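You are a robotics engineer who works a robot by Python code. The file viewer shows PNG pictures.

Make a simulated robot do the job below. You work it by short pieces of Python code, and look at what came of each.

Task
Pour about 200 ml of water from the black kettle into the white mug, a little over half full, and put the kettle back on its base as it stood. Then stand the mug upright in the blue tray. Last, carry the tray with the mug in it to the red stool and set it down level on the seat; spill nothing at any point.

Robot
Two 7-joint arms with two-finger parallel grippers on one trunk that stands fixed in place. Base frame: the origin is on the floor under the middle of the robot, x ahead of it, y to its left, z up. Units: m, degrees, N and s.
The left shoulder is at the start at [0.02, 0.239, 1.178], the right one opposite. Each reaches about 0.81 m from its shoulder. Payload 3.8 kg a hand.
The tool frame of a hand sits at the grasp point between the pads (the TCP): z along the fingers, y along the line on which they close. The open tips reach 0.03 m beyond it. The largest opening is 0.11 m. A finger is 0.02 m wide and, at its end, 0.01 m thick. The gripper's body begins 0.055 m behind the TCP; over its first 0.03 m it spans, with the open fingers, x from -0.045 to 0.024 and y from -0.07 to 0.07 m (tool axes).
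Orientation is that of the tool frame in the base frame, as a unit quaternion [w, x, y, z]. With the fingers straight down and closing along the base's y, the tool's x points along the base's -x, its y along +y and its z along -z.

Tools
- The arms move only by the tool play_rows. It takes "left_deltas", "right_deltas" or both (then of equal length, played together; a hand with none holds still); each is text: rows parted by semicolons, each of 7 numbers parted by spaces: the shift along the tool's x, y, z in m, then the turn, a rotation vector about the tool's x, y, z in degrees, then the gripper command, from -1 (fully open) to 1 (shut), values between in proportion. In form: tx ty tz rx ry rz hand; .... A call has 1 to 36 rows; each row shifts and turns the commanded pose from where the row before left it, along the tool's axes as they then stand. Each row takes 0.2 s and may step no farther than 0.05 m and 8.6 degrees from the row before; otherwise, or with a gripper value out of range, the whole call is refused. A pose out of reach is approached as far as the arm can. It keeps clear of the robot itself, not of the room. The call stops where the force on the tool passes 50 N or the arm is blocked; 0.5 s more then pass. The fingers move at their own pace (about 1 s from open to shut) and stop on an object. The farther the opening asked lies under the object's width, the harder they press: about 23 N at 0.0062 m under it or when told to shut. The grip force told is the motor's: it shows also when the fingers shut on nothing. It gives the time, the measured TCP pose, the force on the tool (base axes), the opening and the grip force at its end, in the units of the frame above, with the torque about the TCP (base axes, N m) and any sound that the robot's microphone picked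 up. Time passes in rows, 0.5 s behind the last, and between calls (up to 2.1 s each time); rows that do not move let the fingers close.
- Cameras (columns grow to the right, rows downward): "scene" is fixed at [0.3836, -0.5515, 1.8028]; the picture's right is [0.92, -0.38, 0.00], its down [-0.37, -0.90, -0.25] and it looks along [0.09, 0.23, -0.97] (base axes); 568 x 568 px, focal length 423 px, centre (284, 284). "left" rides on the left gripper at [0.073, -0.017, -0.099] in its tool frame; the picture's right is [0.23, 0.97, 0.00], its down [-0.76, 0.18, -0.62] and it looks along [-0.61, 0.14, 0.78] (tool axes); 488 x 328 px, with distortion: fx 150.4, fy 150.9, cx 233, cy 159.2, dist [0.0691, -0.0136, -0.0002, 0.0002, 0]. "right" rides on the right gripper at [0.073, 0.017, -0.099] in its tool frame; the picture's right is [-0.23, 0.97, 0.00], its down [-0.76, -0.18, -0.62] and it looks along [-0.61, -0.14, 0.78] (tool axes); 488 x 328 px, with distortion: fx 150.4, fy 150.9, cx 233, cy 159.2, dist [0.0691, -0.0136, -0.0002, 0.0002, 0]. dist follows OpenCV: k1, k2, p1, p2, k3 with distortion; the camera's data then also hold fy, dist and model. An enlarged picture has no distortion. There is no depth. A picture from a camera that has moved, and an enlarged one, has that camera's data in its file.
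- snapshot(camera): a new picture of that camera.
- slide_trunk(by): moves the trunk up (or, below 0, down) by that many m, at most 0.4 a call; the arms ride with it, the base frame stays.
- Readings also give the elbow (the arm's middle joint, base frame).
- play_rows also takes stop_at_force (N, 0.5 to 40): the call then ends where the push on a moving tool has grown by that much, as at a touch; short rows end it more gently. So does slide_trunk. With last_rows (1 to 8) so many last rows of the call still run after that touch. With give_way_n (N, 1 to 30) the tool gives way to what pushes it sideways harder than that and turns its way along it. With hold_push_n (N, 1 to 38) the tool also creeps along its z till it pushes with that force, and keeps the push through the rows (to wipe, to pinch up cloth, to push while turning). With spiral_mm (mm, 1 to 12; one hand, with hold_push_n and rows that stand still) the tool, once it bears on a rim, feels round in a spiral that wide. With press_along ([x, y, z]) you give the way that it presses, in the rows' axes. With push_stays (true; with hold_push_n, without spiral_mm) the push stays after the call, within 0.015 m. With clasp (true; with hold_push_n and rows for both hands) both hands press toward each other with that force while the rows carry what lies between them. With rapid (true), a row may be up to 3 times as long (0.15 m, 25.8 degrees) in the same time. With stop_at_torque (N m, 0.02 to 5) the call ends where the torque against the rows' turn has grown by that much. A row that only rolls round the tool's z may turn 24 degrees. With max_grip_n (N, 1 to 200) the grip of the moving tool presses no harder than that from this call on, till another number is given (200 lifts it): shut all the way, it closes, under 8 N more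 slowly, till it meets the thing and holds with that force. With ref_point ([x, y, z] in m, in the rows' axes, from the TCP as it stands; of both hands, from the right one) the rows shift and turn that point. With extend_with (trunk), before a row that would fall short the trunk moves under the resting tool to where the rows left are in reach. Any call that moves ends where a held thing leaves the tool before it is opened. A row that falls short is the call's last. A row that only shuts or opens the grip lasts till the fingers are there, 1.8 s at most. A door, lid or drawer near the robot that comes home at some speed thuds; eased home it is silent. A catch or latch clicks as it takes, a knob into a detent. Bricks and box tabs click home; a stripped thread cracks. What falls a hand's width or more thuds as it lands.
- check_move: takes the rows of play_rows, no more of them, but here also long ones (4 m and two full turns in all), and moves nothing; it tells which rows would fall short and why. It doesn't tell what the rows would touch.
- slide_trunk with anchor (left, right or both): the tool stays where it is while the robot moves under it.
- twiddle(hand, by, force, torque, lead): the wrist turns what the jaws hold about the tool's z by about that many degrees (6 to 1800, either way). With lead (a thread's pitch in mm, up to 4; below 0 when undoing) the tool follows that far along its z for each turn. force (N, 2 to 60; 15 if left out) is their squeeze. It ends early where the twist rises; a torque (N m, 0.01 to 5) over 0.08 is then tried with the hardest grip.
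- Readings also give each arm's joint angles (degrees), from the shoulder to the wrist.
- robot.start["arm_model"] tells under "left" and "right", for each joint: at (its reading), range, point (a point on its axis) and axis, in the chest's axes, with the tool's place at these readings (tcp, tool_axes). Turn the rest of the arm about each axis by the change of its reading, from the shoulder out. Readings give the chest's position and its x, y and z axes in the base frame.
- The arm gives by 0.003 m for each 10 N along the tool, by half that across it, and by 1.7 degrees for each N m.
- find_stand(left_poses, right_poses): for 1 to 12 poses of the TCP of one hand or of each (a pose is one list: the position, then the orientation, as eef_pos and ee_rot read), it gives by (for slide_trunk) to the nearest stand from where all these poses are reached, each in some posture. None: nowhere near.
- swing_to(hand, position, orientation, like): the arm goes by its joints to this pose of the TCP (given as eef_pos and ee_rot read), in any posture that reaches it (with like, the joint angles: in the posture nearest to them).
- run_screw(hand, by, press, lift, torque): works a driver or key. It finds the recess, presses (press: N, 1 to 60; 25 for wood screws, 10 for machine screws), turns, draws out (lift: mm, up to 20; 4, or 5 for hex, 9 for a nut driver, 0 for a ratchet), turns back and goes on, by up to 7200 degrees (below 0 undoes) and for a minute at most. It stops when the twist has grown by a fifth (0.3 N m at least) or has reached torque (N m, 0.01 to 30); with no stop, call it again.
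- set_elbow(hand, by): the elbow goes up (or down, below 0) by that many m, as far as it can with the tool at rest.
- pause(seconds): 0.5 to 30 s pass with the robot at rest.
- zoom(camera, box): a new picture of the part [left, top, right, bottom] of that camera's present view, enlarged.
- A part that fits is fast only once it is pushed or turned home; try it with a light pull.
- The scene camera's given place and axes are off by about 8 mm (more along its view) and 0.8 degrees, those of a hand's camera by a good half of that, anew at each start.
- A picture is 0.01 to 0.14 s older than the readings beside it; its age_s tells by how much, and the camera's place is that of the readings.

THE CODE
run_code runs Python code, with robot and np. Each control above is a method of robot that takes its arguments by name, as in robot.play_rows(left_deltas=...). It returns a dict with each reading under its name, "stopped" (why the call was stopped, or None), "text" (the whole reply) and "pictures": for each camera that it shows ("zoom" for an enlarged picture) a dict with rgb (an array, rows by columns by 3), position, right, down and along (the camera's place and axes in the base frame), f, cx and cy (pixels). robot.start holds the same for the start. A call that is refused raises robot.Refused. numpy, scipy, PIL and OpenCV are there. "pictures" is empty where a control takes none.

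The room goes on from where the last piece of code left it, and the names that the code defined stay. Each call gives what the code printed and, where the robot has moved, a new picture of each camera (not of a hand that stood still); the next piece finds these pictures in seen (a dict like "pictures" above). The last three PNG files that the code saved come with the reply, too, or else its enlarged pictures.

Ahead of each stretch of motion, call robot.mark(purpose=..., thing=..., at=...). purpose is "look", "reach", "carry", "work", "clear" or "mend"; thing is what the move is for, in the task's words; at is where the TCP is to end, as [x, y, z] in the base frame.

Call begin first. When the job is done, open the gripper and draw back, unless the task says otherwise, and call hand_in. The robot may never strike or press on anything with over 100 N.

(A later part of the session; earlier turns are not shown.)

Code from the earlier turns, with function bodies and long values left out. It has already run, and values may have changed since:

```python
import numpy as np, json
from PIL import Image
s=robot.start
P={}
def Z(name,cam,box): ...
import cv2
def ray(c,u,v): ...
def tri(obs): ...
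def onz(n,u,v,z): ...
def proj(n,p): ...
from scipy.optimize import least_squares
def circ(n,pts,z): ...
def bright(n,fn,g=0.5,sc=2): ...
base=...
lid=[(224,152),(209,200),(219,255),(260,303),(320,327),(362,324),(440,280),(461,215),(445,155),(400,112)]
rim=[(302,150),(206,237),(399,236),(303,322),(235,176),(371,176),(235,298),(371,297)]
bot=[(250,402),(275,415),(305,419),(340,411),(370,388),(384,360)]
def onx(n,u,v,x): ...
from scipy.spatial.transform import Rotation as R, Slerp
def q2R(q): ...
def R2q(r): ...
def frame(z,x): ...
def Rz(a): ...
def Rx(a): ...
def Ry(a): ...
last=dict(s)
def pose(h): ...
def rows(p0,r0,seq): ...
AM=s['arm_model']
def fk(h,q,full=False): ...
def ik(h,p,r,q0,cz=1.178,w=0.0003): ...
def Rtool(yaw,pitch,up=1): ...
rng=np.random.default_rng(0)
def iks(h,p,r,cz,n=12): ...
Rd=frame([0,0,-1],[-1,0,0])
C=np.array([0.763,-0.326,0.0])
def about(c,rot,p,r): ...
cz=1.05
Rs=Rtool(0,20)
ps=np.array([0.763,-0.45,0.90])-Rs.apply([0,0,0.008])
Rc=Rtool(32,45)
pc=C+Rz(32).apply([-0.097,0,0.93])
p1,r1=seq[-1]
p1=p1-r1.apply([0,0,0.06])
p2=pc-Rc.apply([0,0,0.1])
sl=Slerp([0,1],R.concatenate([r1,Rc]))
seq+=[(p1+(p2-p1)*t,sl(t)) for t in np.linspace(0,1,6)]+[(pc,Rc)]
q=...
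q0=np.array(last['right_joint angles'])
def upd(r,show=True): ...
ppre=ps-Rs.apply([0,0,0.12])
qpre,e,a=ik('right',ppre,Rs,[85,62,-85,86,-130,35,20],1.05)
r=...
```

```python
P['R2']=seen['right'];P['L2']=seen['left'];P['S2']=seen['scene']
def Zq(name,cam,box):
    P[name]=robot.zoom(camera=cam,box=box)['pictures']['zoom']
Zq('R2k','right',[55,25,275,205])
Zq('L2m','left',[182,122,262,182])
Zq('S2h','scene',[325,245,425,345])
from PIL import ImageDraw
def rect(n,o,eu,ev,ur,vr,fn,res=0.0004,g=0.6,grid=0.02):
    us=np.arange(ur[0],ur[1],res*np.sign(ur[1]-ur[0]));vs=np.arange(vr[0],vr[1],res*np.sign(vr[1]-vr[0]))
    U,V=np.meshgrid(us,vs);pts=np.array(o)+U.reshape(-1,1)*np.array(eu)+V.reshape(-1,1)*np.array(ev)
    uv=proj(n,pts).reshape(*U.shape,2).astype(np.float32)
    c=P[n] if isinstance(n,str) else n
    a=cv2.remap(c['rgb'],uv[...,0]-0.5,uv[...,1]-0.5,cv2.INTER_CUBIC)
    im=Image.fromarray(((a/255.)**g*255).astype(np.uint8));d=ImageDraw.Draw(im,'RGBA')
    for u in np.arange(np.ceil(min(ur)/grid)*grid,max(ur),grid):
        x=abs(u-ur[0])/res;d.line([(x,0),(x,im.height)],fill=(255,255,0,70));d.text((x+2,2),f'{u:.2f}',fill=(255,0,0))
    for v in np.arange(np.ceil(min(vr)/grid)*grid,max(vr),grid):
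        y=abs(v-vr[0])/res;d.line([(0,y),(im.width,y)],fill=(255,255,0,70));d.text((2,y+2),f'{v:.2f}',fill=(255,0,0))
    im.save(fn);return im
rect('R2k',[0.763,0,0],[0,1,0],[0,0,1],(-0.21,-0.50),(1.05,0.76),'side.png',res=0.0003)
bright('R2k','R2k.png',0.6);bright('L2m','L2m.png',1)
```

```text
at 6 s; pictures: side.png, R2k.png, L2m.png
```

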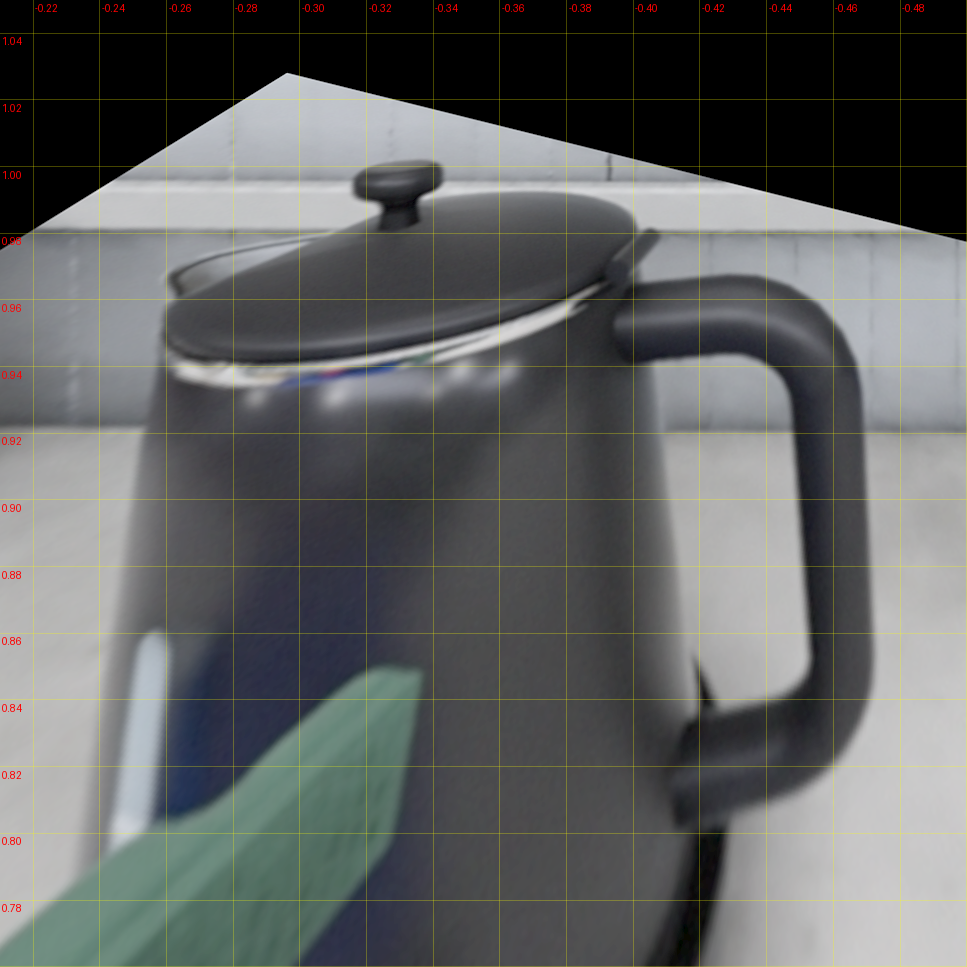

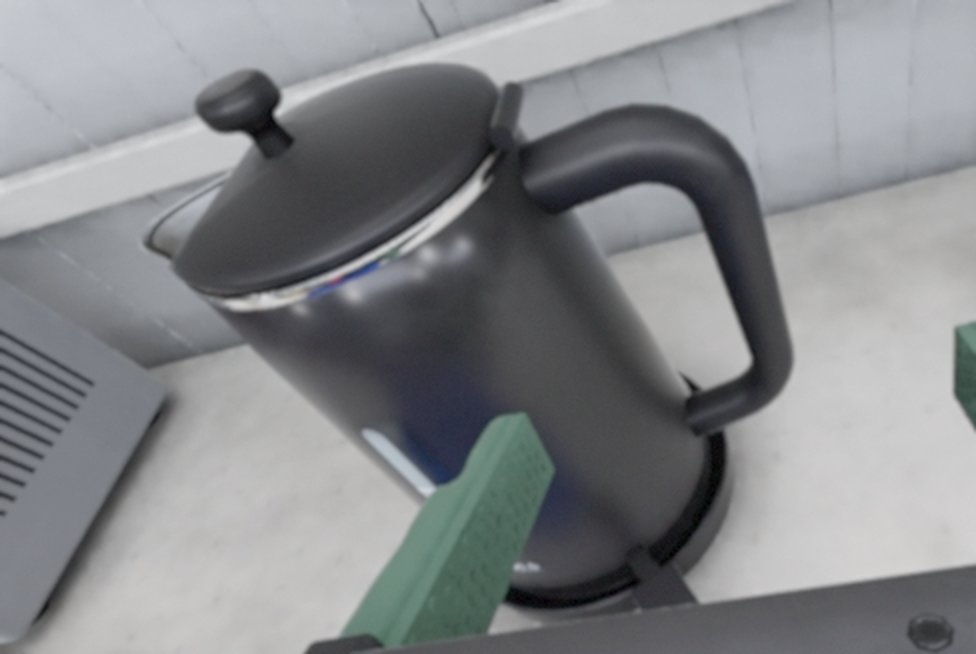

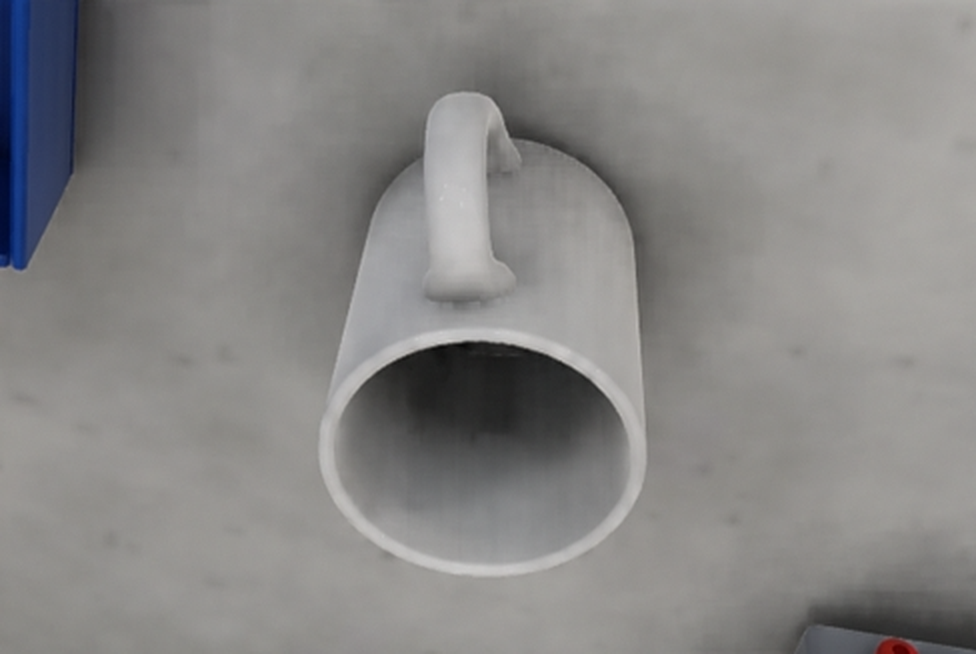

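```python
Zq('R2f','right',[160,85,330,199]);Zq('L2f','left',[145,85,315,199]);Zq('S2f','scene',[345,255,415,325])
def mark_pts(n,pts,fn,sc=2,g=0.8):
    c=P[n] if isinstance(n,str) else n
    a=c['rgb']/255.;im=Image.fromarray((a**g*255).astype(np.uint8));im=im.resize((im.width*sc,im.height*sc),Image.LANCZOS);d=ImageDraw.Draw(im)
    uv=proj(n,np.array(pts))*sc
    for u,v in uv: d.ellipse([u-1.5,v-1.5,u+1.5,v+1.5],fill=(255,0,0))
    im.save(fn);return uv.round(1)
tips=np.array([[x,y,0.03] for y in(-0.055,0.055) for x in(0.01,-0.01)])
p,r=pose('right');print(mark_pts('R2f',p+r.apply(tips),'a.png'));print(mark_pts('S2f',p+r.apply(tips),'b.png'))
p,r=pose('left');print(mark_pts('L2f',p+r.apply(tips),'c.png'))
pose2={h:pose(h) for h in('left','right')}
```

```text
[[ 90.1 312.9]
 [139.3 403.8]
 [750.9 173.1]
 [750.7 285.2]]
[[ 611.8  210.9]
 [ 533.3  269.4]
 [ 986.5  981.5]
 [ 898.4 1026.4]]
[[170.7 172.2]
 [171.1 285.4]
 [837.7 314.2]
 [787.8 405.7]]
at 6 s; pictures: a.png, b.png, c.png
```

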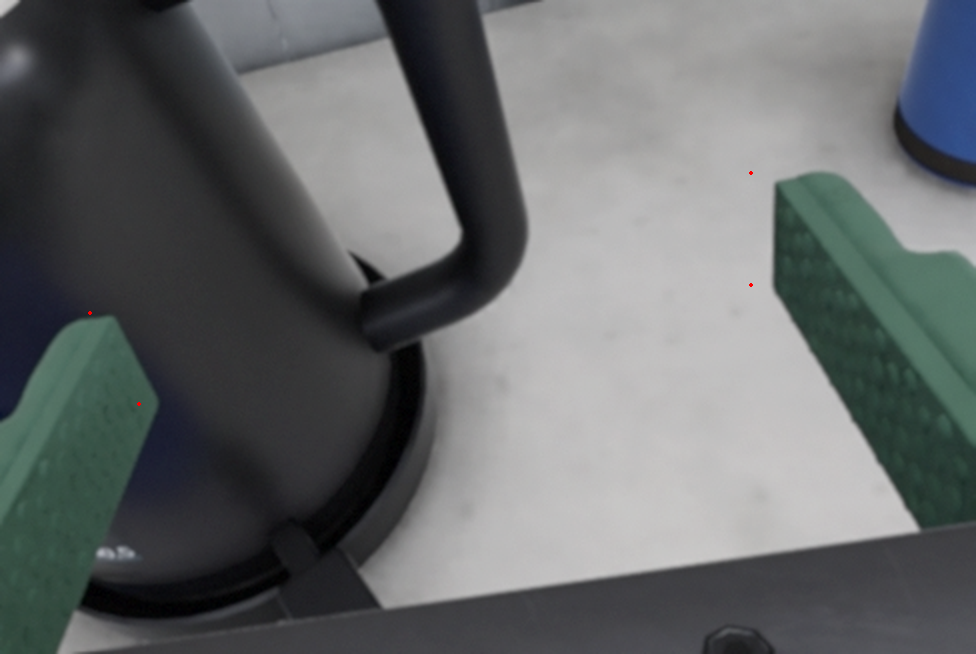

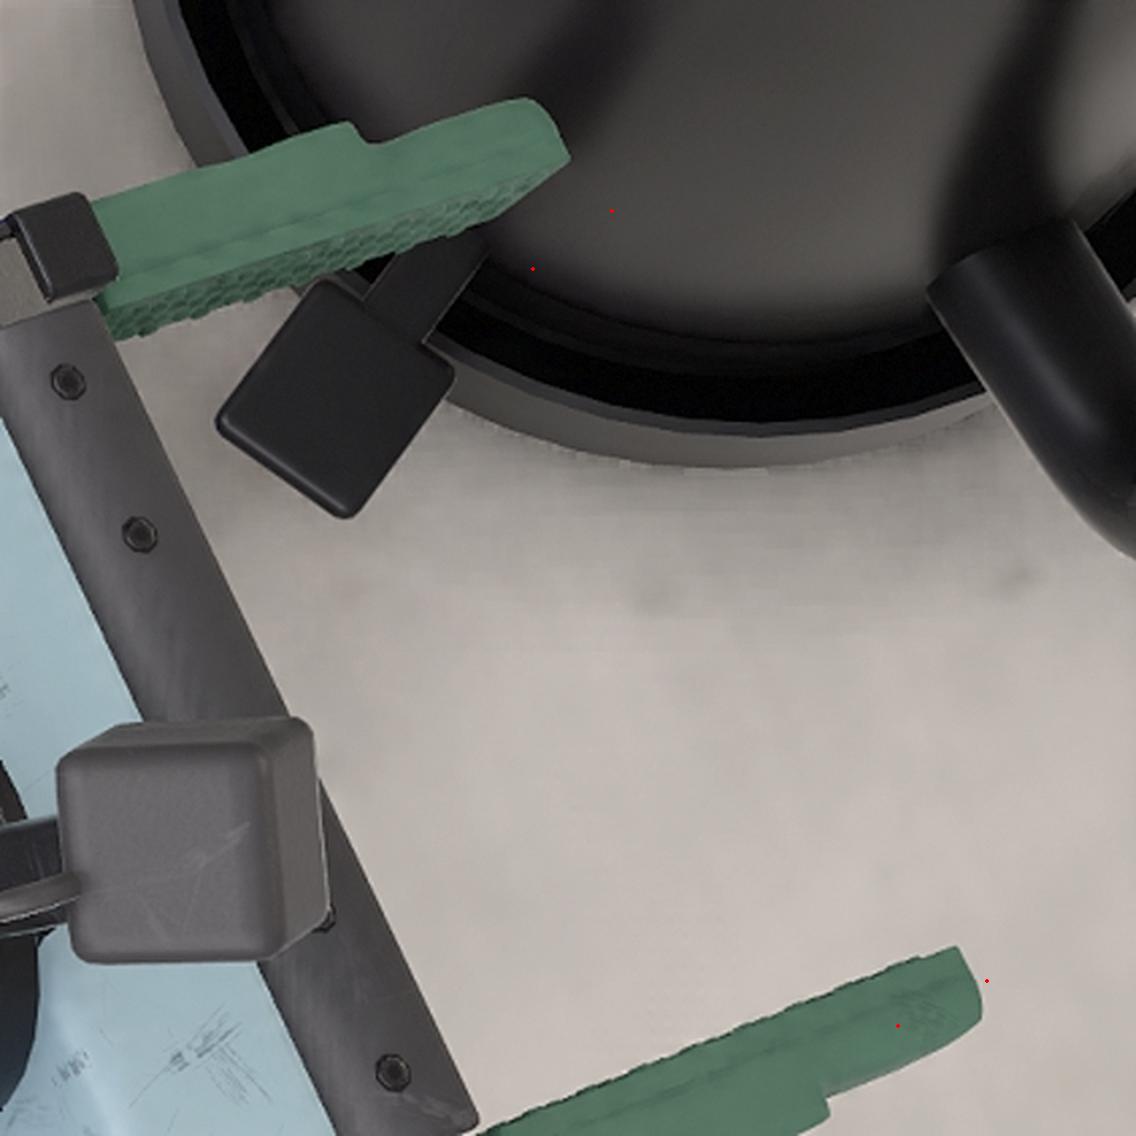

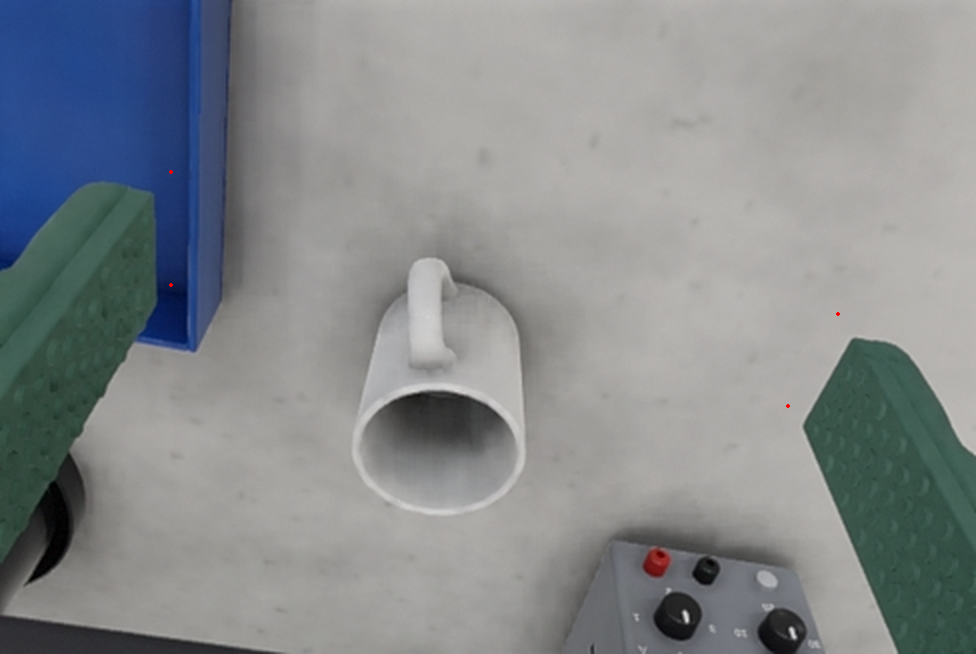

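```python
RAW={k:dict(v) for k,v in P.items()}
def camof(n):
    return 'left' if n[0]=='L' or n=='left' else 'right' if n[0]=='R' or n=='right' else 'scene'
CI={'scene':0,'left':1,'right':2}
def corr(c,d):
    M=np.stack([c['right'],c['down'],c['along']],1);M2=M@R.from_rotvec(d[3:]).as_matrix()
    o=dict(c);o['position']=c['position']+M@d[:3];o['right'],o['down'],o['along']=M2.T;return o
known=[]
p,r=pose2['right'];T=p+r.apply(tips)
known+=[('R2f',T[i],np.array(uv)/2) for i,uv in enumerate([(113,317),(158,403),(776,184),(774,286)])]
known+=[('S2f',T[i],np.array(uv)/2) for i,uv in enumerate([(571,158),(492,219),(957,946)])]
p,r=pose2['left'];T=p+r.apply(tips)
known+=[('L2f',T[i],np.array(uv)/2) for i,uv in enumerate([(153,193),(157,302),(854,338),(804,426)])]
free={'tNL':[('t',64,162),('Lt',315,94),('Rt',293,54)],'tNR':[('t',213,527),('Lt',63,32),('Rt',82,101)],
'tFL':[('t',342,54),('Lt',302,248),('L2f',97.5,174.5)],'tFR':[('t',504,402),('Lt',115,211),('Rt',107,220)],
'mug':[('m',302.5,236),('Lt',379,278.5),('Rt',388,191),('L2m',241.5,223)],'stool':[('s',270,284),('Rs',235,108)],
'switch':[('k',134,476),('Lt',154,253),('Rk',160,105),('Lk',300,70)],
'hn':[('k2',282,180),('R2k',250,70),('R1z',220,302)],'hf':[('k2',370,144),('R2k',257,45),('R1z',221,270)],
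'knob':[('k',340.5,160.5),('R2k',117.5,45),('R1z',122,278)],'spout':[('k',262,66),('R2k',72.5,120),('R1z',71,320)]}
X0=np.array([tri(v)[0] for v in free.values()])
def res(x):
    D=x[:18].reshape(3,6);X=x[18:].reshape(-1,3);out=[]
    out+=list(D[0,:3]/[0.005,0.005,0.008])+list(D[0,3:]/np.radians(0.5))
    for i in(1,2): out+=list(D[i,:3]/0.003)+list(D[i,3:]/np.radians(0.3))
    def e(n,Xw,uv):
        c=corr(RAW[n],D[CI[camof(n)]]);dist=np.linalg.norm(Xw-c['position'])
        sig=0.0007/dist if camof(n)=='scene' else np.hypot(0.004,0.0007/dist)
        return list((proj(c,Xw)[0]-uv)/c['f']/sig)
    for n,Xw,uv in known: out+=e(n,Xw,uv)
    for Xw,obs in zip(X,free.values()):
        for n,u,v in obs: out+=e(n,Xw,np.array([u,v]))
    out+=list((X[1:4,2]-X[0,2])/0.0005)+[(X[7,2]-X[8,2])/0.0005]
    return np.array(out)
o=least_squares(res,np.r_[np.zeros(18),X0.ravel()],loss='soft_l1')
D=o.x[:18].reshape(3,6);print((D[:,:3]*1000).round(1),np.degrees(D[:,3:]).round(2),np.abs(o.fun).max(),o.cost)
XW=dict(zip(free,o.x[18:].reshape(-1,3)))
for k,v in XW.items(): print(k,v.round(4))
for k in RAW: P[k]=corr(RAW[k],D[CI[camof(k)]])
def Zq(name,cam,box):
    RAW[name]=robot.zoom(camera=cam,box=box)['pictures']['zoom'];P[name]=corr(RAW[name],D[CI[cam]])
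def keep(name,cam,c=None):
    RAW[name]=c if c is not None else robot.snapshot(camera=cam)['pictures'][cam];P[name]=corr(RAW[name],D[CI[cam]])
for z in [0.79,0.80]: print('base',z,circ('k',base,z))
for z in [0.965,0.97,0.975]: print('lid',z,circ('k',lid[:6],z))
print('rim',circ('m',rim,XW['mug'][2]))
for z in [0.76,0.77,0.78]: print('bot',z,circ('m',bot,z))
xk=(XW['hn'][0]+XW['hf'][0])/2
rect('R2k',[xk,0,0],[0,1,0],[0,0,1],(-0.21,-0.50),(1.05,0.76),'side.png',res=0.0003)
rect('k',[xk,0,0],[0,1,0],[0,0,1],(-0.21,-0.50),(1.05,0.76),'side2.png',res=0.0003)
```

```text
[[ 3.8  2.   8.5]
 [-0.5 -4.5  6.4]
 [-4.  -0.3  0. ]] [[-0.23  0.18  0.05]
 [-0.16  0.09  0.  ]
 [ 0.12  0.16 -0.48]] 3.312254687054247 27.244725449420805
tNL [ 0.4114 -0.1633  0.8021]
tNR [ 0.4122 -0.4228  0.802 ]
tFL [ 0.6104 -0.1627  0.8021]
tFR [ 0.6114 -0.4203  0.8021]
mug [ 0.6066 -0.0405  0.8507]
stool [ 0.2161 -0.4945  0.5187]
switch [ 0.6754 -0.3856  0.7956]
hn [ 0.7573 -0.3924  0.972 ]
hf [ 0.7867 -0.3927  0.9721]
knob [ 0.7725 -0.3184  0.9969]
spout [ 0.773  -0.2486  0.9656]
base 0.79 (array([ 0.768 , -0.3323,  0.0894]), 0.0012)
base 0.8 (array([ 0.7642, -0.3345,  0.0885]), 0.0012)
lid 0.965 (array([ 0.7686, -0.3312,  0.0576]), 0.0004)
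lid 0.97 (array([ 0.7663, -0.3325,  0.0572]), 0.0004)
lid 0.975 (array([ 0.764 , -0.3339,  0.0569]), 0.0004)
rim (array([ 0.6069, -0.0404,  0.0399]), 0.0003)
bot 0.76 (array([ 0.6073, -0.0407,  0.0376]), 0.0001)
bot 0.77 (array([ 0.6052, -0.0456,  0.0372]), 0.0001)
bot 0.78 (array([ 0.6031, -0.0506,  0.0369]), 0.0001)
at 6 s; pictures: side.png, side2.png
```

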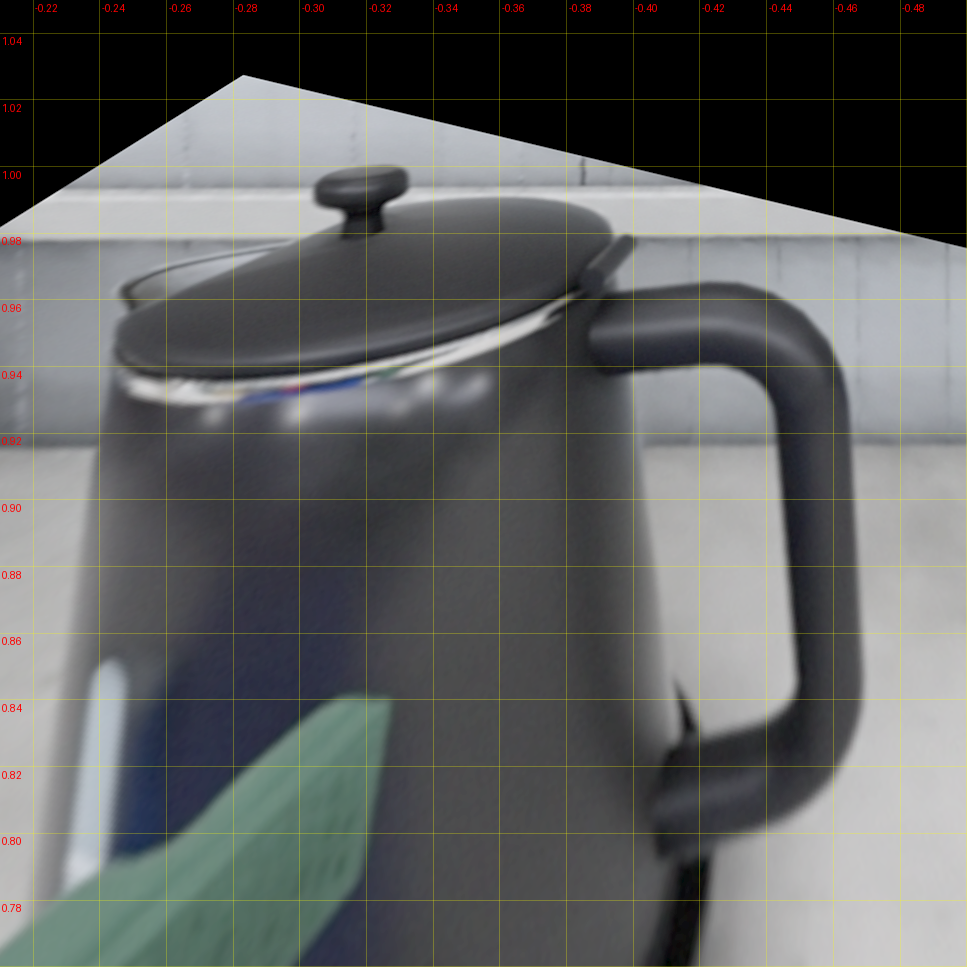

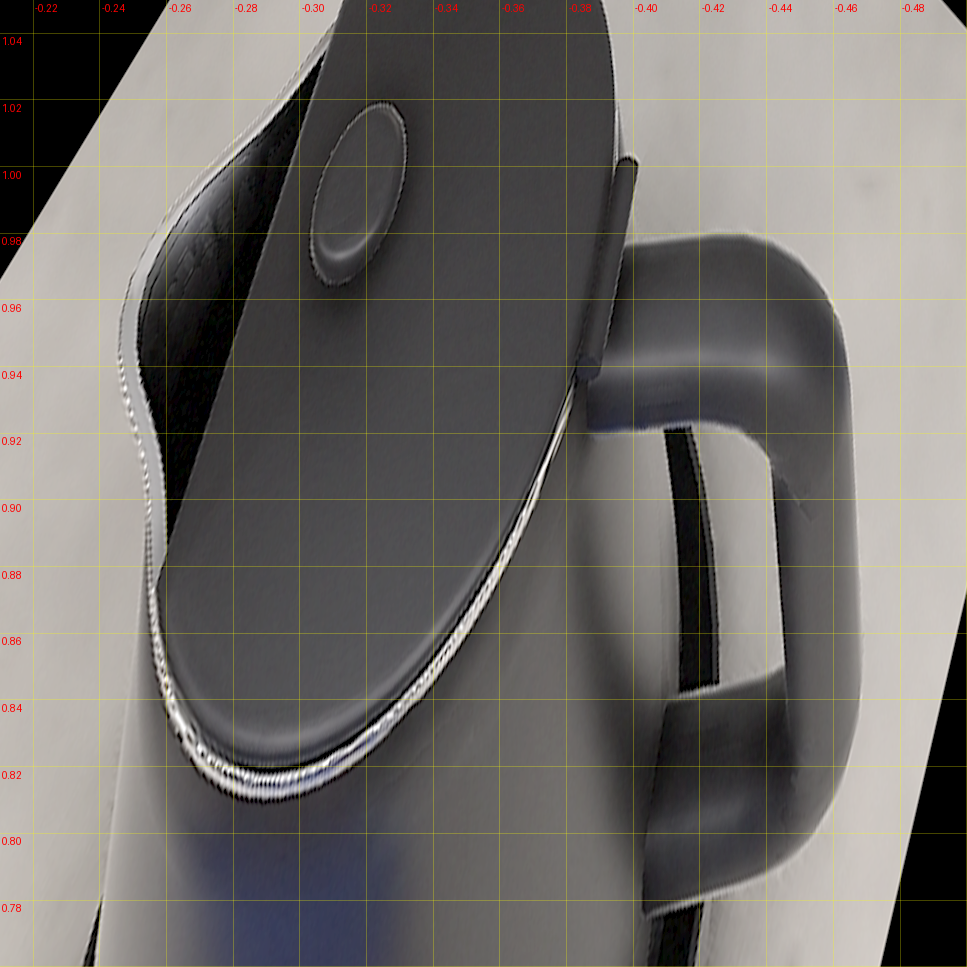

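```python
def G(w): return float(np.clip(1-2*w/0.11,-1,1))
def ease(n): t=np.arange(1,n+1)/n; return 0.5-0.5*np.cos(np.pi*t)
def line(p0,r0,p1,r1,n,g):
    sl=Slerp([0,1],R.concatenate([r0,r1]))
    return [(p0+(np.array(p1)-p0)*t,sl(min(t,1)),g) for t in ease(n)]
def play(seq,h='right',show=True,**kw):
    return upd(robot.play_rows(**{h+'_deltas':rows(*pose(h),seq)},**kw),show)
def chk(seq,h='right'):
    print(robot.check_move(**{h+'_deltas':rows(*pose(h),seq)})['text'])
C=np.array([0.771,-0.330,0.0])
Hs=np.array([0.772,-0.456,0.895]);ps=Hs-Rs.apply([0,0,0.010])
seq=line(*pose('right'),ps,Rs,10,G(0.046))
chk(seq)
robot.mark(purpose='reach',thing='black kettle',at=ps.round(4).tolist())
r=play(seq)
Zq('S3','scene',[350,200,460,310]);Zq('R3','right',[150,60,330,200])
```

```text
every row is in reach
  stopped None
  clock 8.6
  right_eef_pos [0.7624, -0.457, 0.8971]
  right_ee_rot [0.002, 0.82, 0.0, 0.572]
  right_wrist_force [-0.3, -0.3, -0.1]
  right_ft_torque [0.04, 0.0, -0.01]
  right_width 0.0458
  right_grip_force 0.1
  right_joint angles [76.6, 36.2, -73.7, 32.9, -88.5, 16.0, -15.3]
  right_elbow [0.2925, -0.4037, 0.9948]
  chest position [0.0004, -0.0005, 1.0501]
  right joints allow a turn about the tool's z of [280.0, -160.0]
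at 9 s; pictures: scene, right, 038_zoom.png, 039_zoom.png
```

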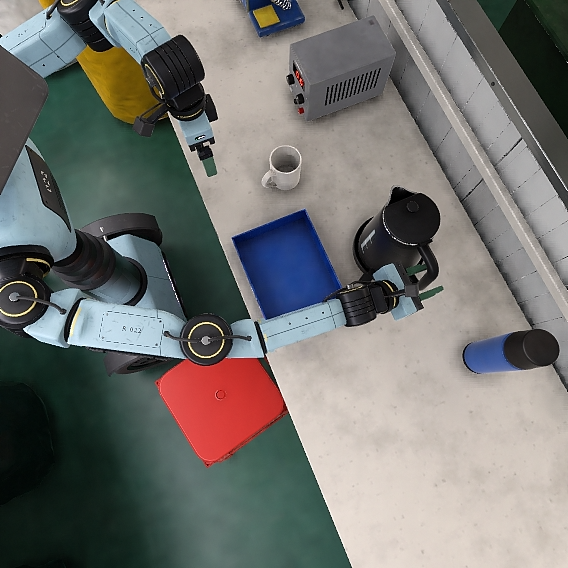

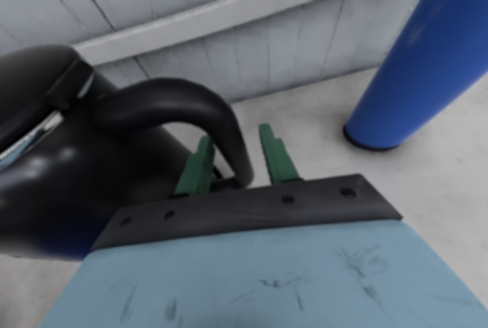

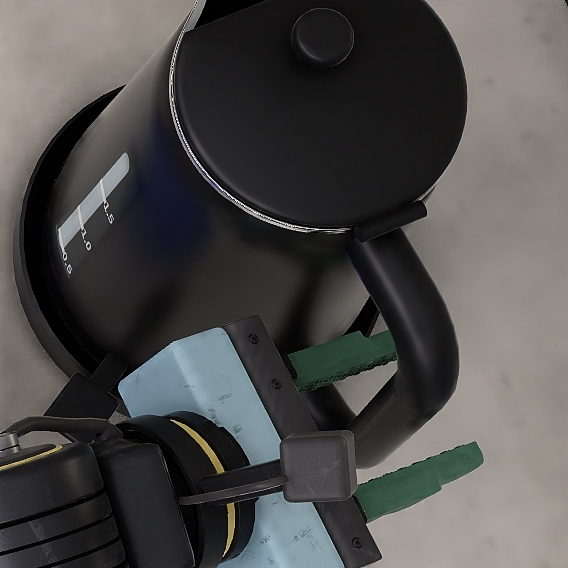

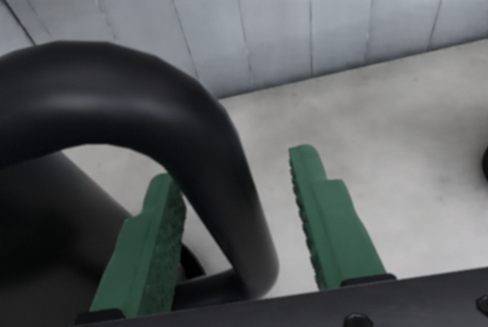

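```python
def brief(r=None):
    r=r or last
    p,q=pose('right')
    print('st',r.get('stopped'),'t',r['clock'],'p',p,'z',q.apply([0,0,1]).round(3),'y',q.apply([0,1,0]).round(3),'F',r['right_wrist_force'],'T',r['right_ft_torque'],'w',r['right_width'],r['right_grip_force'],'q',r['right_joint angles'],{k:r[k] for k in r if k not in s and 'allow' not in k and k!='pictures'})
p,q=pose('right')
r=play([(p,q,1)],show=False);brief(r)
robot.mark(purpose='carry',thing='black kettle',at=(p+[0,0,0.008]).round(4).tolist())
p,q=pose('right');p1=p+[0,0,0.008]
r=play(line(p,q,p1,q,4,1)+[(p1,q,1)]*3,show=False);brief(r)
Zq('S4','scene',[350,200,460,310]);Zq('R4','right',[150,60,330,200])
```

```text
st None t 9.4 p [ 0.7635 -0.4559  0.8972] z [ 0.938 -0.004 -0.345] y [ 0.001 -1.     0.013] F [0.1, 2.5, 0.0] T [-0.32, 0.14, -0.12] w 0.0239 23.1 q [76.7, 36.2, -74.3, 33.1, -89.3, 15.8, -14.6] {'left_mean force': [-0.1, -0.11, 0.09], 'right_mean force': [-0.12, 1.24, -0.03]}
st None t 10.9 p [ 0.7641 -0.4556  0.9025] z [ 0.938 -0.007 -0.348] y [ 0.001 -1.     0.023] F [-0.3, 1.4, -9.7] T [-0.64, 0.09, 0.01] w 0.0239 22.5 q [77.7, 36.7, -75.8, 34.2, -91.5, 16.2, -11.6] {'left_mean force': [0.14, 0.45, 0.15], 'right_mean force': [-0.31, 0.69, -9.78]}
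at 11 s; pictures: scene, right, 043_zoom.png, 044_zoom.png
```

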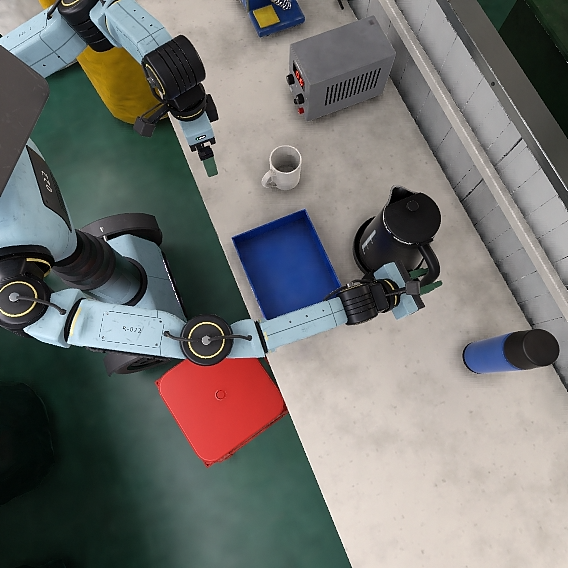

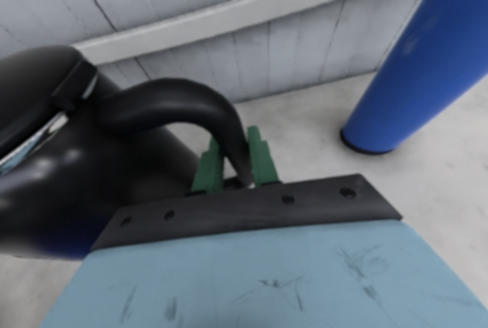

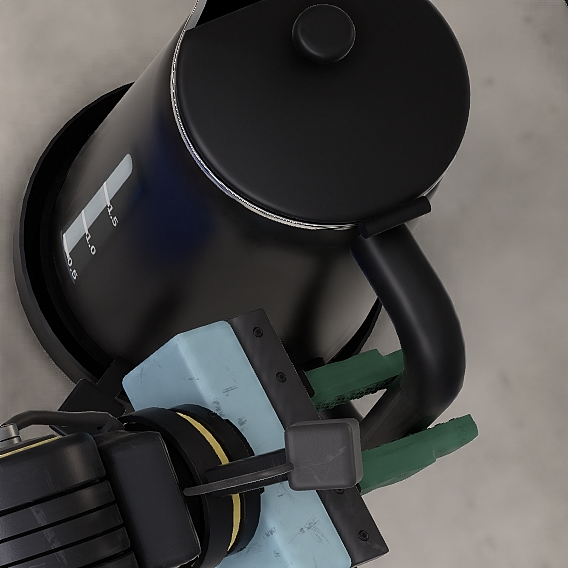

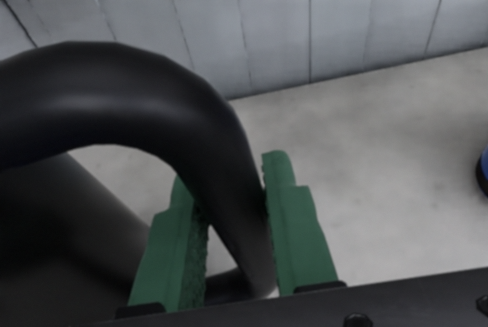

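```python
p_grasp,q_grasp=np.array([0.7635,-0.4559,0.8972]),q
p,q=pose('right');p1=p+[0,0,0.007];q1=Rx(3)*q
r=play(line(p,q,p1,q1,5,1)+[(p1,q1,1)]*3,show=False);brief(r)
Zq('S5','scene',[350,200,460,310]);Zq('R5','right',[150,60,330,200])
```

```text
st None t 13.4 p [ 0.7614 -0.4572  0.913 ] z [ 0.939  0.013 -0.342] y [-0.002 -0.999 -0.043] F [-0.3, 0.7, -10.2] T [-0.77, 0.05, -0.06] w 0.0269 22.6 q [78.0, 37.7, -74.5, 35.5, -89.6, 17.5, -10.6] {'left_mean force': [-0.01, -0.22, 0.06], 'right_mean force': [0.01, 0.07, -10.03]}
at 13 s; pictures: scene, right, 047_zoom.png, 048_zoom.png
```

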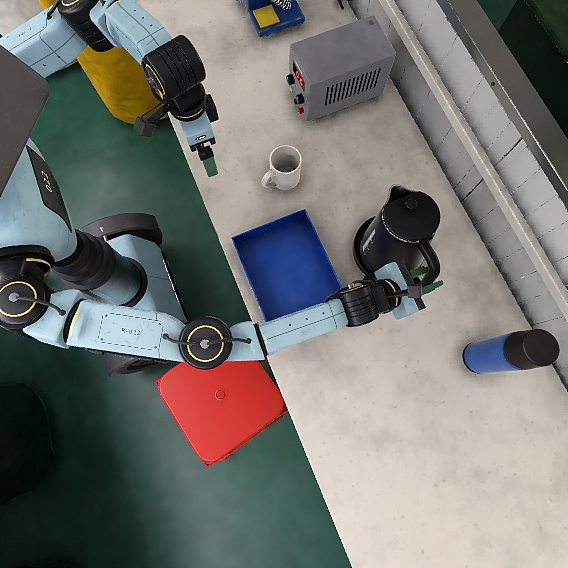

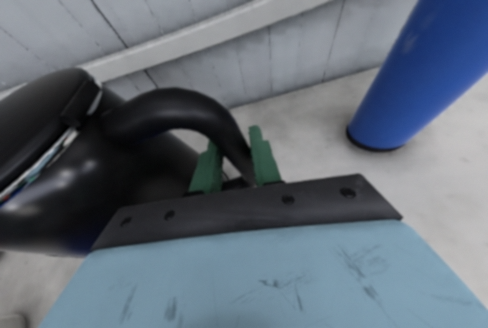

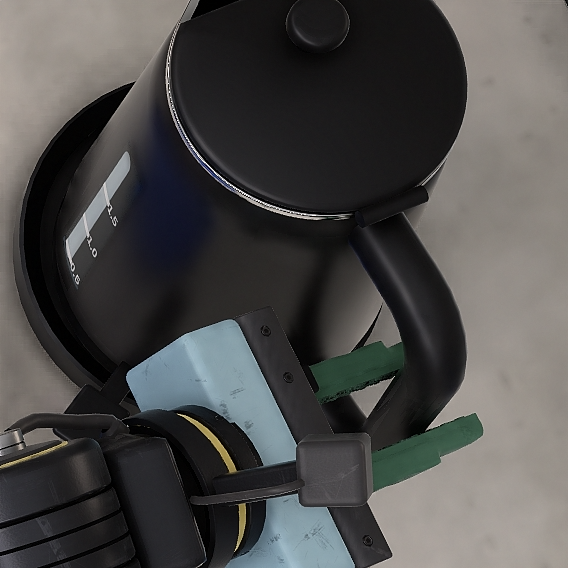

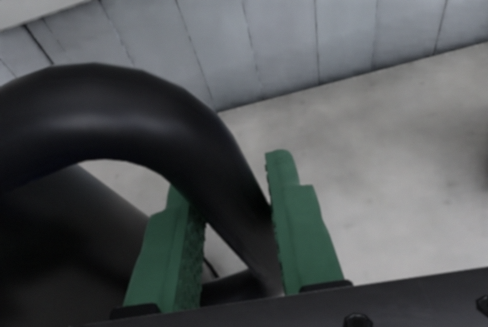

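```python
MUG=np.array([0.607,-0.0405,0.851]);LIP=np.array([0.772,-0.249,0.965])
def hook(side,pitch=0,yaw=0,lean=8): return Rz(yaw)*Ry(pitch)*Rx(lean)*frame([1,0,0],[0,side,0])
ph=np.array([0.760,-0.423,0.882])
def kpose(lip,yaw,tilt,ph,Rh,LIP=LIP):
    K=Rz(yaw)*Rx(-tilt);return np.array(lip)+K.apply(ph-LIP),K*Rh
def pathfor(side,yaw):
    Rh=hook(side,2)
    sq=[(ph-Rh.apply([0,0,d]),Rh) for d in(0.045,0.022,0)]
    sq+=[kpose(LIP+[0,0,h],0,0,ph,Rh) for h in(0.02,0.045)]
    l0=LIP+[0,0,0.045];l1=MUG+Rz(yaw).apply([0,-0.02,0.09])
    sq+=[kpose(l0+(l1-l0)*t,yaw*t,40*t,ph,Rh) for t in np.linspace(0.125,1,8)]
    sq+=[kpose(l1+[0,0,-0.06*t],yaw,40+38*t,ph,Rh) for t in np.linspace(0.2,1,5)]
    return sq
rg=np.array(AM['right']['range'])
for side in(1,-1):
  for yaw in(25,40):
    sq=pathfor(side,yaw);print('side',side,'yaw',yaw)
    for q,e in iks('right',*sq[0],1.05,n=14):
        if q[1]<10: continue
        Q=[];E=0
        for p,r in sq:
            q,e1,a=ik('right',p,r,q,1.05);Q.append(q);E=max(E,e1*1000,a)
        Q=np.array(Q);m=np.minimum(Q-rg[:,0],rg[:,1]-Q).min(0)
        print(Q[0].round(),Q[2].round(),Q[-1].round(),'marg',m.min().round(),'err',E)
Zq('Sl','scene',[135,85,235,185])
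```

```text
side 1 yaw 25
[ 50.  42. -43.  62. -16.  -8. 171.] [ 59.  32. -42.  41. -19.   2. 168.] [  99.   45. -105.   96.  -12.  -28.  130.] marg 1.0 err 0
[  45.   38.  -30.   62. -163.    9.  -52.] [  59.   32.  -46.   41. -159.   -2.  -49.] [  66.   42.  -58.   96. -163.   29. -108.] marg 1.0 err 0
[ 50.  42. -43.  62. -16.  -8. 171.] [ 59.  32. -42.  41. -19.   2. 168.] [  99.   45. -105.   96.  -12.  -28.  130.] marg 1.0 err 0
[ 41.  28. -11.  62.  46. -15.  81.] [ 54.  23. -12.  41.  83. -12.  39.] [ 50.  28. -31.  96.  29. -37.  39.] marg 39.0 err 0.1
[ 76.  49. -97.  62. 130.  22.  61.] [ 76.  37. -97.  41. 106.  17.  87.] [ 124.   31. -145.   96.  151.   37.   -5.] marg 2.0 err 0
[  45.   37.  -30.   62. -161.    9.  -55.] [  60.   32.  -46.   41. -157.   -2.  -51.] [  66.   42.  -58.   96. -163.   29. -108.] marg 1.0 err 0
side 1 yaw 40
[  53.   44.  -50.   62.  -29.  -10. -171.] [  58.   31.  -40.   41.  -42.    2. -171.] [  74.   39.  -66.   79.  -94.   12. -171.] marg 1.0 err 3.7
[  93.   43. -132.   62.  -46.  -33.  -99.] [  87.   33. -131.   41.  -57.  -26.  -81.] [ 116.   31. -139.   79.  -75.  -27. -145.] marg 3.0 err 0
[  87.   47. -118.   62.  131.   29.   74.] [  83.   35. -118.   41.  116.   23.   94.] [ 107.   37. -122.   78.   98.   17.   30.] marg 12.0 err 0
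[ 41.  16.  11.  62.  50. -25.  55.] [ 53.  16.   9.  41.  70. -19.  31.] [ 52.  14. -13.  78.  63. -45. -10.] marg 35.0 err 0
[  81.   48. -107.   62.  130.   25.   67.] [  79.   37. -106.   41.  111.   19.   90.] [ 89.  41. -91.  78.  64.   1.  45.] marg 18.0 err 0
[  41.   15.   13.   62. -130.   26. -127.] [  54.   15.   11.   41. -112.   20. -150.] [  74.   39.  -66.   79.  -94.   12. -171.] marg 1.0 err 3.7
[  45.   38.  -30.   62. -163.    9.  -52.] [  59.   32.  -46.   41. -159.   -2.  -49.] [  88.   41.  -89.   78. -163.   -1.  -89.] marg 1.0 err 0
[ 50.  42. -43.  62. -16.  -8. 171.] [ 59.  32. -42.  41. -19.   2. 168.] [ 87.  41. -88.  79. -37.   1. 145.] marg 1.0 err 0
[  89.   46. -122.   62.  -48.  -30. -104.] [  84.   35. -122.   41.  -62.  -24.  -85.] [ 110.   35. -127.   78.  -80.  -20. -149.] marg 10.0 err 0
side -1 yaw 25
[ 49.  42. -42.  62. 163.   8. 171.] [ 59.  32. -42.  41. 161.  -2. 168.] [ 105.   44. -114.   96.  163.   29.  140.] marg 1.0 err 2.6
[  43.   11.   20.   62.   48.  -29. -134.] [  54.   12.   19.   41.   64.  -23. -153.] [  44.   14.  -13.   96.   32.  -46. -163.] marg 9.0 err 0
[ 49.  42. -42.  62. 163.   8. 171.] [ 59.  32. -42.  41. 161.  -2. 168.] [ 105.   44. -114.   96.  163.   29.  140.] marg 1.0 err 2.6
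[ 49.  42. -42.  62. 163.   8. 171.] [ 59.  32. -42.  41. 161.  -2. 168.] [ 105.   44. -114.   96.  163.   29.  140.] marg 1.0 err 2.6
[ 42.  31. -17.  62.  41. -12. -88.] [ 60.  33. -50.  41.  53.   2. -78.] [  66.   42.  -58.   96.   17.  -29. -107.] marg 39.0 err 0.1
[ 49.  42. -42.  62. 163.   8. 171.] [ 59.  32. -42.  41. 161.  -2. 168.] [ 105.   44. -114.   96.  163.   29.  140.] marg 1.0 err 2.6
[  41.   25.   -4.   62. -131.   18.   72.] [  53.   22.   -7.   41. -100.   13.   37.] [  49.   27.  -28.   96. -150.   38.   36.] marg 14.0 err 0.1
[ 46.  38. -32.  62.  13.  -8. -46.] [ 59.  32. -45.  41.  15.   2. -44.] [ 83.  46. -83.  96.   2. -26. -77.] marg 39.0 err 0
[  41.   28.  -10.   62.   47.  -15. -100.] [  54.   23.  -12.   41.   83.  -12. -142.] [  50.   28.  -31.   96.   29.  -37. -141.] marg 30.0 err 0.1
side -1 yaw 40
[ 52.  44. -48.  62. -24.  -9.   3.] [ 58.  32. -41.  41. -30.   2.  -2.] [ 87.  41. -87.  79. -48.   1. -25.] marg 39.0 err 0
[  98.   39. -146.   62.  -42.  -38.   89.] [  90.   30. -144.   41.  -51.  -30.  104.] [ 118.   29. -143.   79.  -74.  -30.   36.] marg 1.0 err 0
[ 58.  47. -61.  62. -41. -12.  29.] [ 68.  37. -72.  41. -87.  -9.  80.] [ 67.  35. -53.  79. -99.  18.   6.] marg 39.0 err 0.2
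[  42.   14.   13.   62. -130.   26.   52.] [  54.   15.   12.   41. -112.   20.   30.] [  52.   13.  -11.   79. -118.   46.  -11.] marg 34.0 err 0
[ 48.  40. -38.  62.  -2.  -8. -27.] [ 59.  32. -44.  41.  -2.   2. -27.] [ 87.  41. -88.  79. -24.   1. -48.] marg 39.0 err 0
[ 49.  42. -42.  62. 163.   8. 171.] [ 59.  32. -42.  41. 161.  -2. 168.] [ 87.  41. -87.  78. 138.  -1. 149.] marg 1.0 err 2.6
[ 58.  46. -61.  62. -41. -12.  29.] [ 68.  37. -72.  41. -87.  -9.  80.] [ 67.  35. -53.  79. -99.  18.   6.] marg 39.0 err 0.2
[ 65.  48. -76.  62. -48. -16.  45.] [ 70.  37. -78.  41. -84. -11.  82.] [  88.   41.  -89.   79. -135.   -1.   64.] marg 27.0 err 0.1
[ 46.  38. -31.  62.  15.  -8. -49.] [ 59.  32. -45.  41.  18.   2. -47.] [ 87.  41. -88.  79.  -6.   1. -66.] marg 39.0 err 0
[ 43.  34. -22.  62.  34. -10. -76.] [ 60.  33. -48.  41.  42.   2. -68.] [ 88.  41. -88.  78.  13.   1. -85.] marg 39.0 err 0
[ 45.  38. -30.  62.  18.  -9. -53.] [ 60.  32. -46.  41.  22.   2. -50.] [ 87.  41. -88.  79.  -3.   1. -69.] marg 39.0 err 0
[ 57.  46. -59.  62. -39. -12.  26.] [ 58.  31. -39.  41. -50.   2.  16.] [ 86.  41. -86.  79. -65.   1.  -8.] marg 39.0 err 0
at 13 s; pictures: 050_zoom.png
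```

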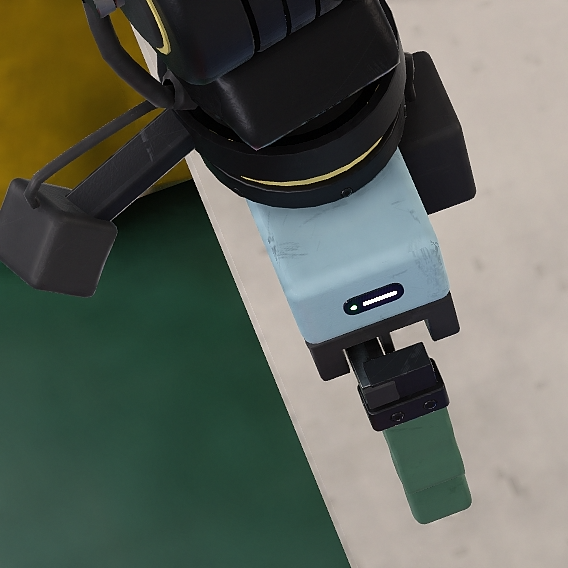

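```python
p,q=pose('right')
pg=np.array([0.763,-0.456,0.897]);pb=pg-Rs.apply([0,0,0.052])
robot.mark(purpose='mend',thing='black kettle',at=pb.round(4).tolist())
r=play(line(p,q,pg,Rs,5,1),show=False);brief(r)
p,q=pose('right')
r=play([(p,q,G(0.05))]+line(p,q,pb,Rs,5,G(0.05)),show=False);brief(r)
Rh=hook(-1,0);ppre=ph+[-0.05,-0.004,0.004]
qt,e,a=ik('right',ppre,Rh,[65,48,-76,62,-48,-16,45],1.05);print(qt,e,a)
q0=np.array(last['right_joint angles'])
body=np.array([[x,y,z] for x in(-0.024,0.024) for y in(-0.07,0.07) for z in(-0.055,-0.11)])
ft=np.array([[x,y,0.03] for x in(-0.01,0.01) for y in(-0.036,0.036)])
for t in np.linspace(0,1,9):
    p,r,pts=fk('right',q0+(qt-q0)*t,True);p=p+[0,0,1.05];B=p+r.apply(body);F=p+r.apply(ft)
    print(p.round(3),r.apply([0,0,1]).round(2),'tipx',F[:,0].max().round(3),'tipd',np.linalg.norm(F[:,:2]-C[:2],axis=1).min().round(3),'bodyz',B[:,2].min().round(3),np.linalg.norm(B[:,:2]-C[:2],axis=1).min().round(3))
Zq('S6','scene',[335,170,465,300])
```

```text
st None t 14.6 p [ 0.7624 -0.4564  0.9011] z [ 0.942  0.009 -0.336] y [ 0.002 -1.    -0.02 ] F [0.3, -2.4, -2.4] T [-0.38, 0.07, -0.1] w 0.0249 22.7 q [76.4, 36.7, -73.2, 33.9, -88.0, 15.9, -14.9] {}
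st None t 17.8 p [ 0.7161 -0.4526  0.9133] z [ 0.938 -0.005 -0.345] y [-0.    -1.     0.014] F [-0.7, 0.7, -0.5] T [0.0, 0.0, -0.04] w 0.0503 0.1 q [76.0, 50.8, -78.2, 60.7, -126.2, 19.2, 29.2] {}
[ 62.6  49.1 -72.6  63.4 -54.3 -17.   49.4] 0.0 0.0
[ 0.717 -0.453  0.913] [ 0.94 -0.   -0.35] tipx 0.748 tipd 0.09 bodyz 0.908 0.111
[ 0.717 -0.433  0.907] [ 0.95  0.08 -0.32] tipx 0.749 tipd 0.07 bodyz 0.888 0.109
[ 0.717 -0.418  0.904] [ 0.95  0.14 -0.27] tipx 0.749 tipd 0.056 bodyz 0.869 0.109
[ 0.716 -0.408  0.904] [ 0.96  0.18 -0.21] tipx 0.749 tipd 0.048 bodyz 0.855 0.112
[ 0.716 -0.402  0.904] [ 0.97  0.19 -0.15] tipx 0.748 tipd 0.046 bodyz 0.843 0.117
[ 0.715 -0.402  0.903] [ 0.98  0.18 -0.09] tipx 0.747 tipd 0.05 bodyz 0.835 0.118
[ 0.714 -0.406  0.901] [ 0.99  0.14 -0.04] tipx 0.746 tipd 0.06 bodyz 0.829 0.122
[ 0.713 -0.415  0.895] [ 1.    0.08 -0.01] tipx 0.744 tipd 0.076 bodyz 0.824 0.13
[ 0.71  -0.427  0.886] [ 1.  0. -0.] tipx 0.74 tipd 0.088 bodyz 0.813 0.132
at 18 s; pictures: scene, right, 053_zoom.png
```

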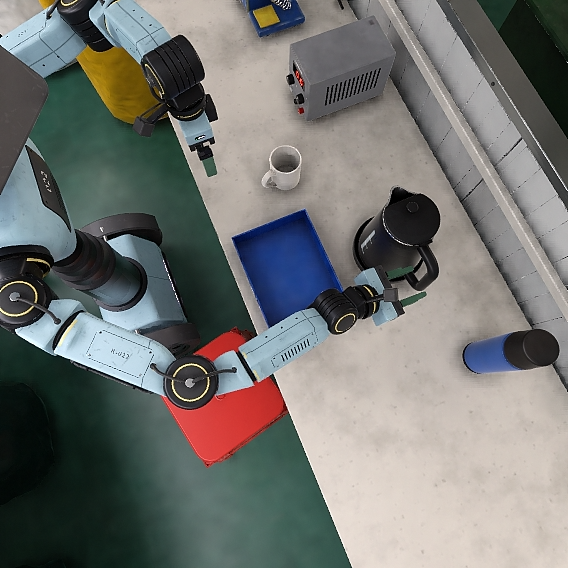

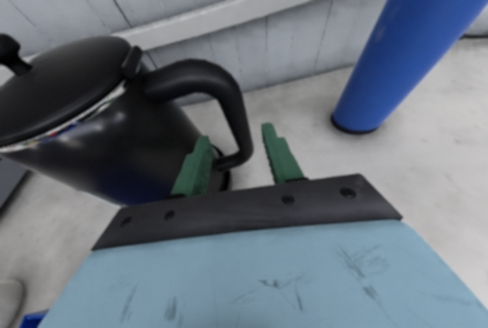

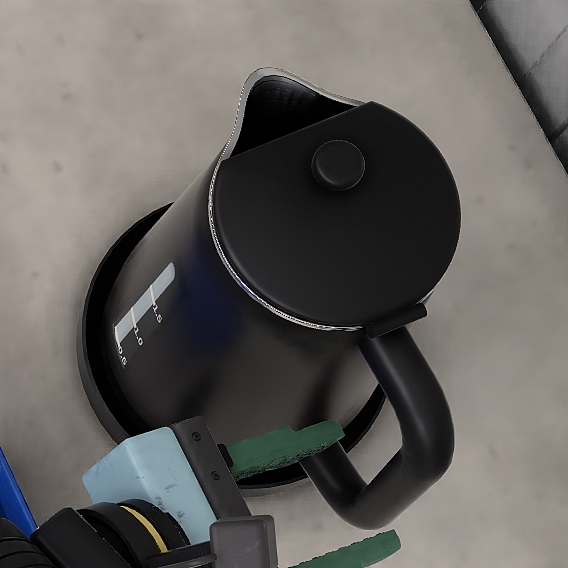

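```python
for yaw,pp in [(6,[0.708,-0.445,0.893]),(9,[0.708,-0.44,0.893]),(12,[0.708,-0.44,0.893])]:
    qt,e,a=ik('right',np.array(pp),hook(-1,0,yaw),[65,48,-76,62,-90,-16,85],1.05);print(yaw,qt,e,a)
    o=[]
    for t in np.linspace(0,1,11):
        p,r,pts=fk('right',q0+(qt-q0)*t,True);p=p+[0,0,1.05];B=p+r.apply(body);F=p+r.apply(ft)
        o.append([F[:,0].max(),np.linalg.norm(F[:,:2]-C[:2],axis=1).min(),B[:,2].min(),p[1]])
    print(np.array(o).T.round(3))
```

```text
6 [ 67.   51.1 -79.1  58.6 -93.8 -13.6  93.3] 0.0 0.0
[[ 0.748  0.749  0.75   0.75   0.75   0.749  0.748  0.747  0.745  0.742
   0.739]
 [ 0.09   0.084  0.078  0.074  0.072  0.074  0.077  0.083  0.09   0.1
   0.103]
 [ 0.908  0.893  0.877  0.863  0.851  0.842  0.834  0.829  0.826  0.826
   0.821]
 [-0.453 -0.447 -0.442 -0.438 -0.435 -0.434 -0.433 -0.434 -0.437 -0.44
  -0.445]]
9 [  71.6   51.1  -88.1   57.2 -102.3  -16.9  107. ] 0.0 0.0
[[ 0.748  0.75   0.751  0.751  0.751  0.75   0.749  0.747  0.745  0.743
   0.74 ]
 [ 0.09   0.084  0.079  0.075  0.074  0.075  0.078  0.082  0.088  0.096
   0.097]
 [ 0.908  0.893  0.877  0.863  0.851  0.841  0.833  0.828  0.825  0.825
   0.82 ]
 [-0.453 -0.448 -0.443 -0.44  -0.437 -0.435 -0.434 -0.434 -0.435 -0.437
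  -0.439]]
12 [  76.1   50.5  -97.2   54.5 -109.5  -21.2  119.3] 0.0 0.0
[[ 0.748  0.75   0.752  0.752  0.752  0.752  0.75   0.748  0.746  0.744
   0.741]
 [ 0.09   0.085  0.08   0.078  0.077  0.077  0.08   0.084  0.09   0.096
   0.096]
 [ 0.908  0.893  0.877  0.863  0.85   0.84   0.833  0.827  0.825  0.825
   0.82 ]
 [-0.453 -0.449 -0.445 -0.443 -0.44  -0.439 -0.438 -0.437 -0.437 -0.438
  -0.439]]
at 18 s; pictures: none, as the robot has not moved
```

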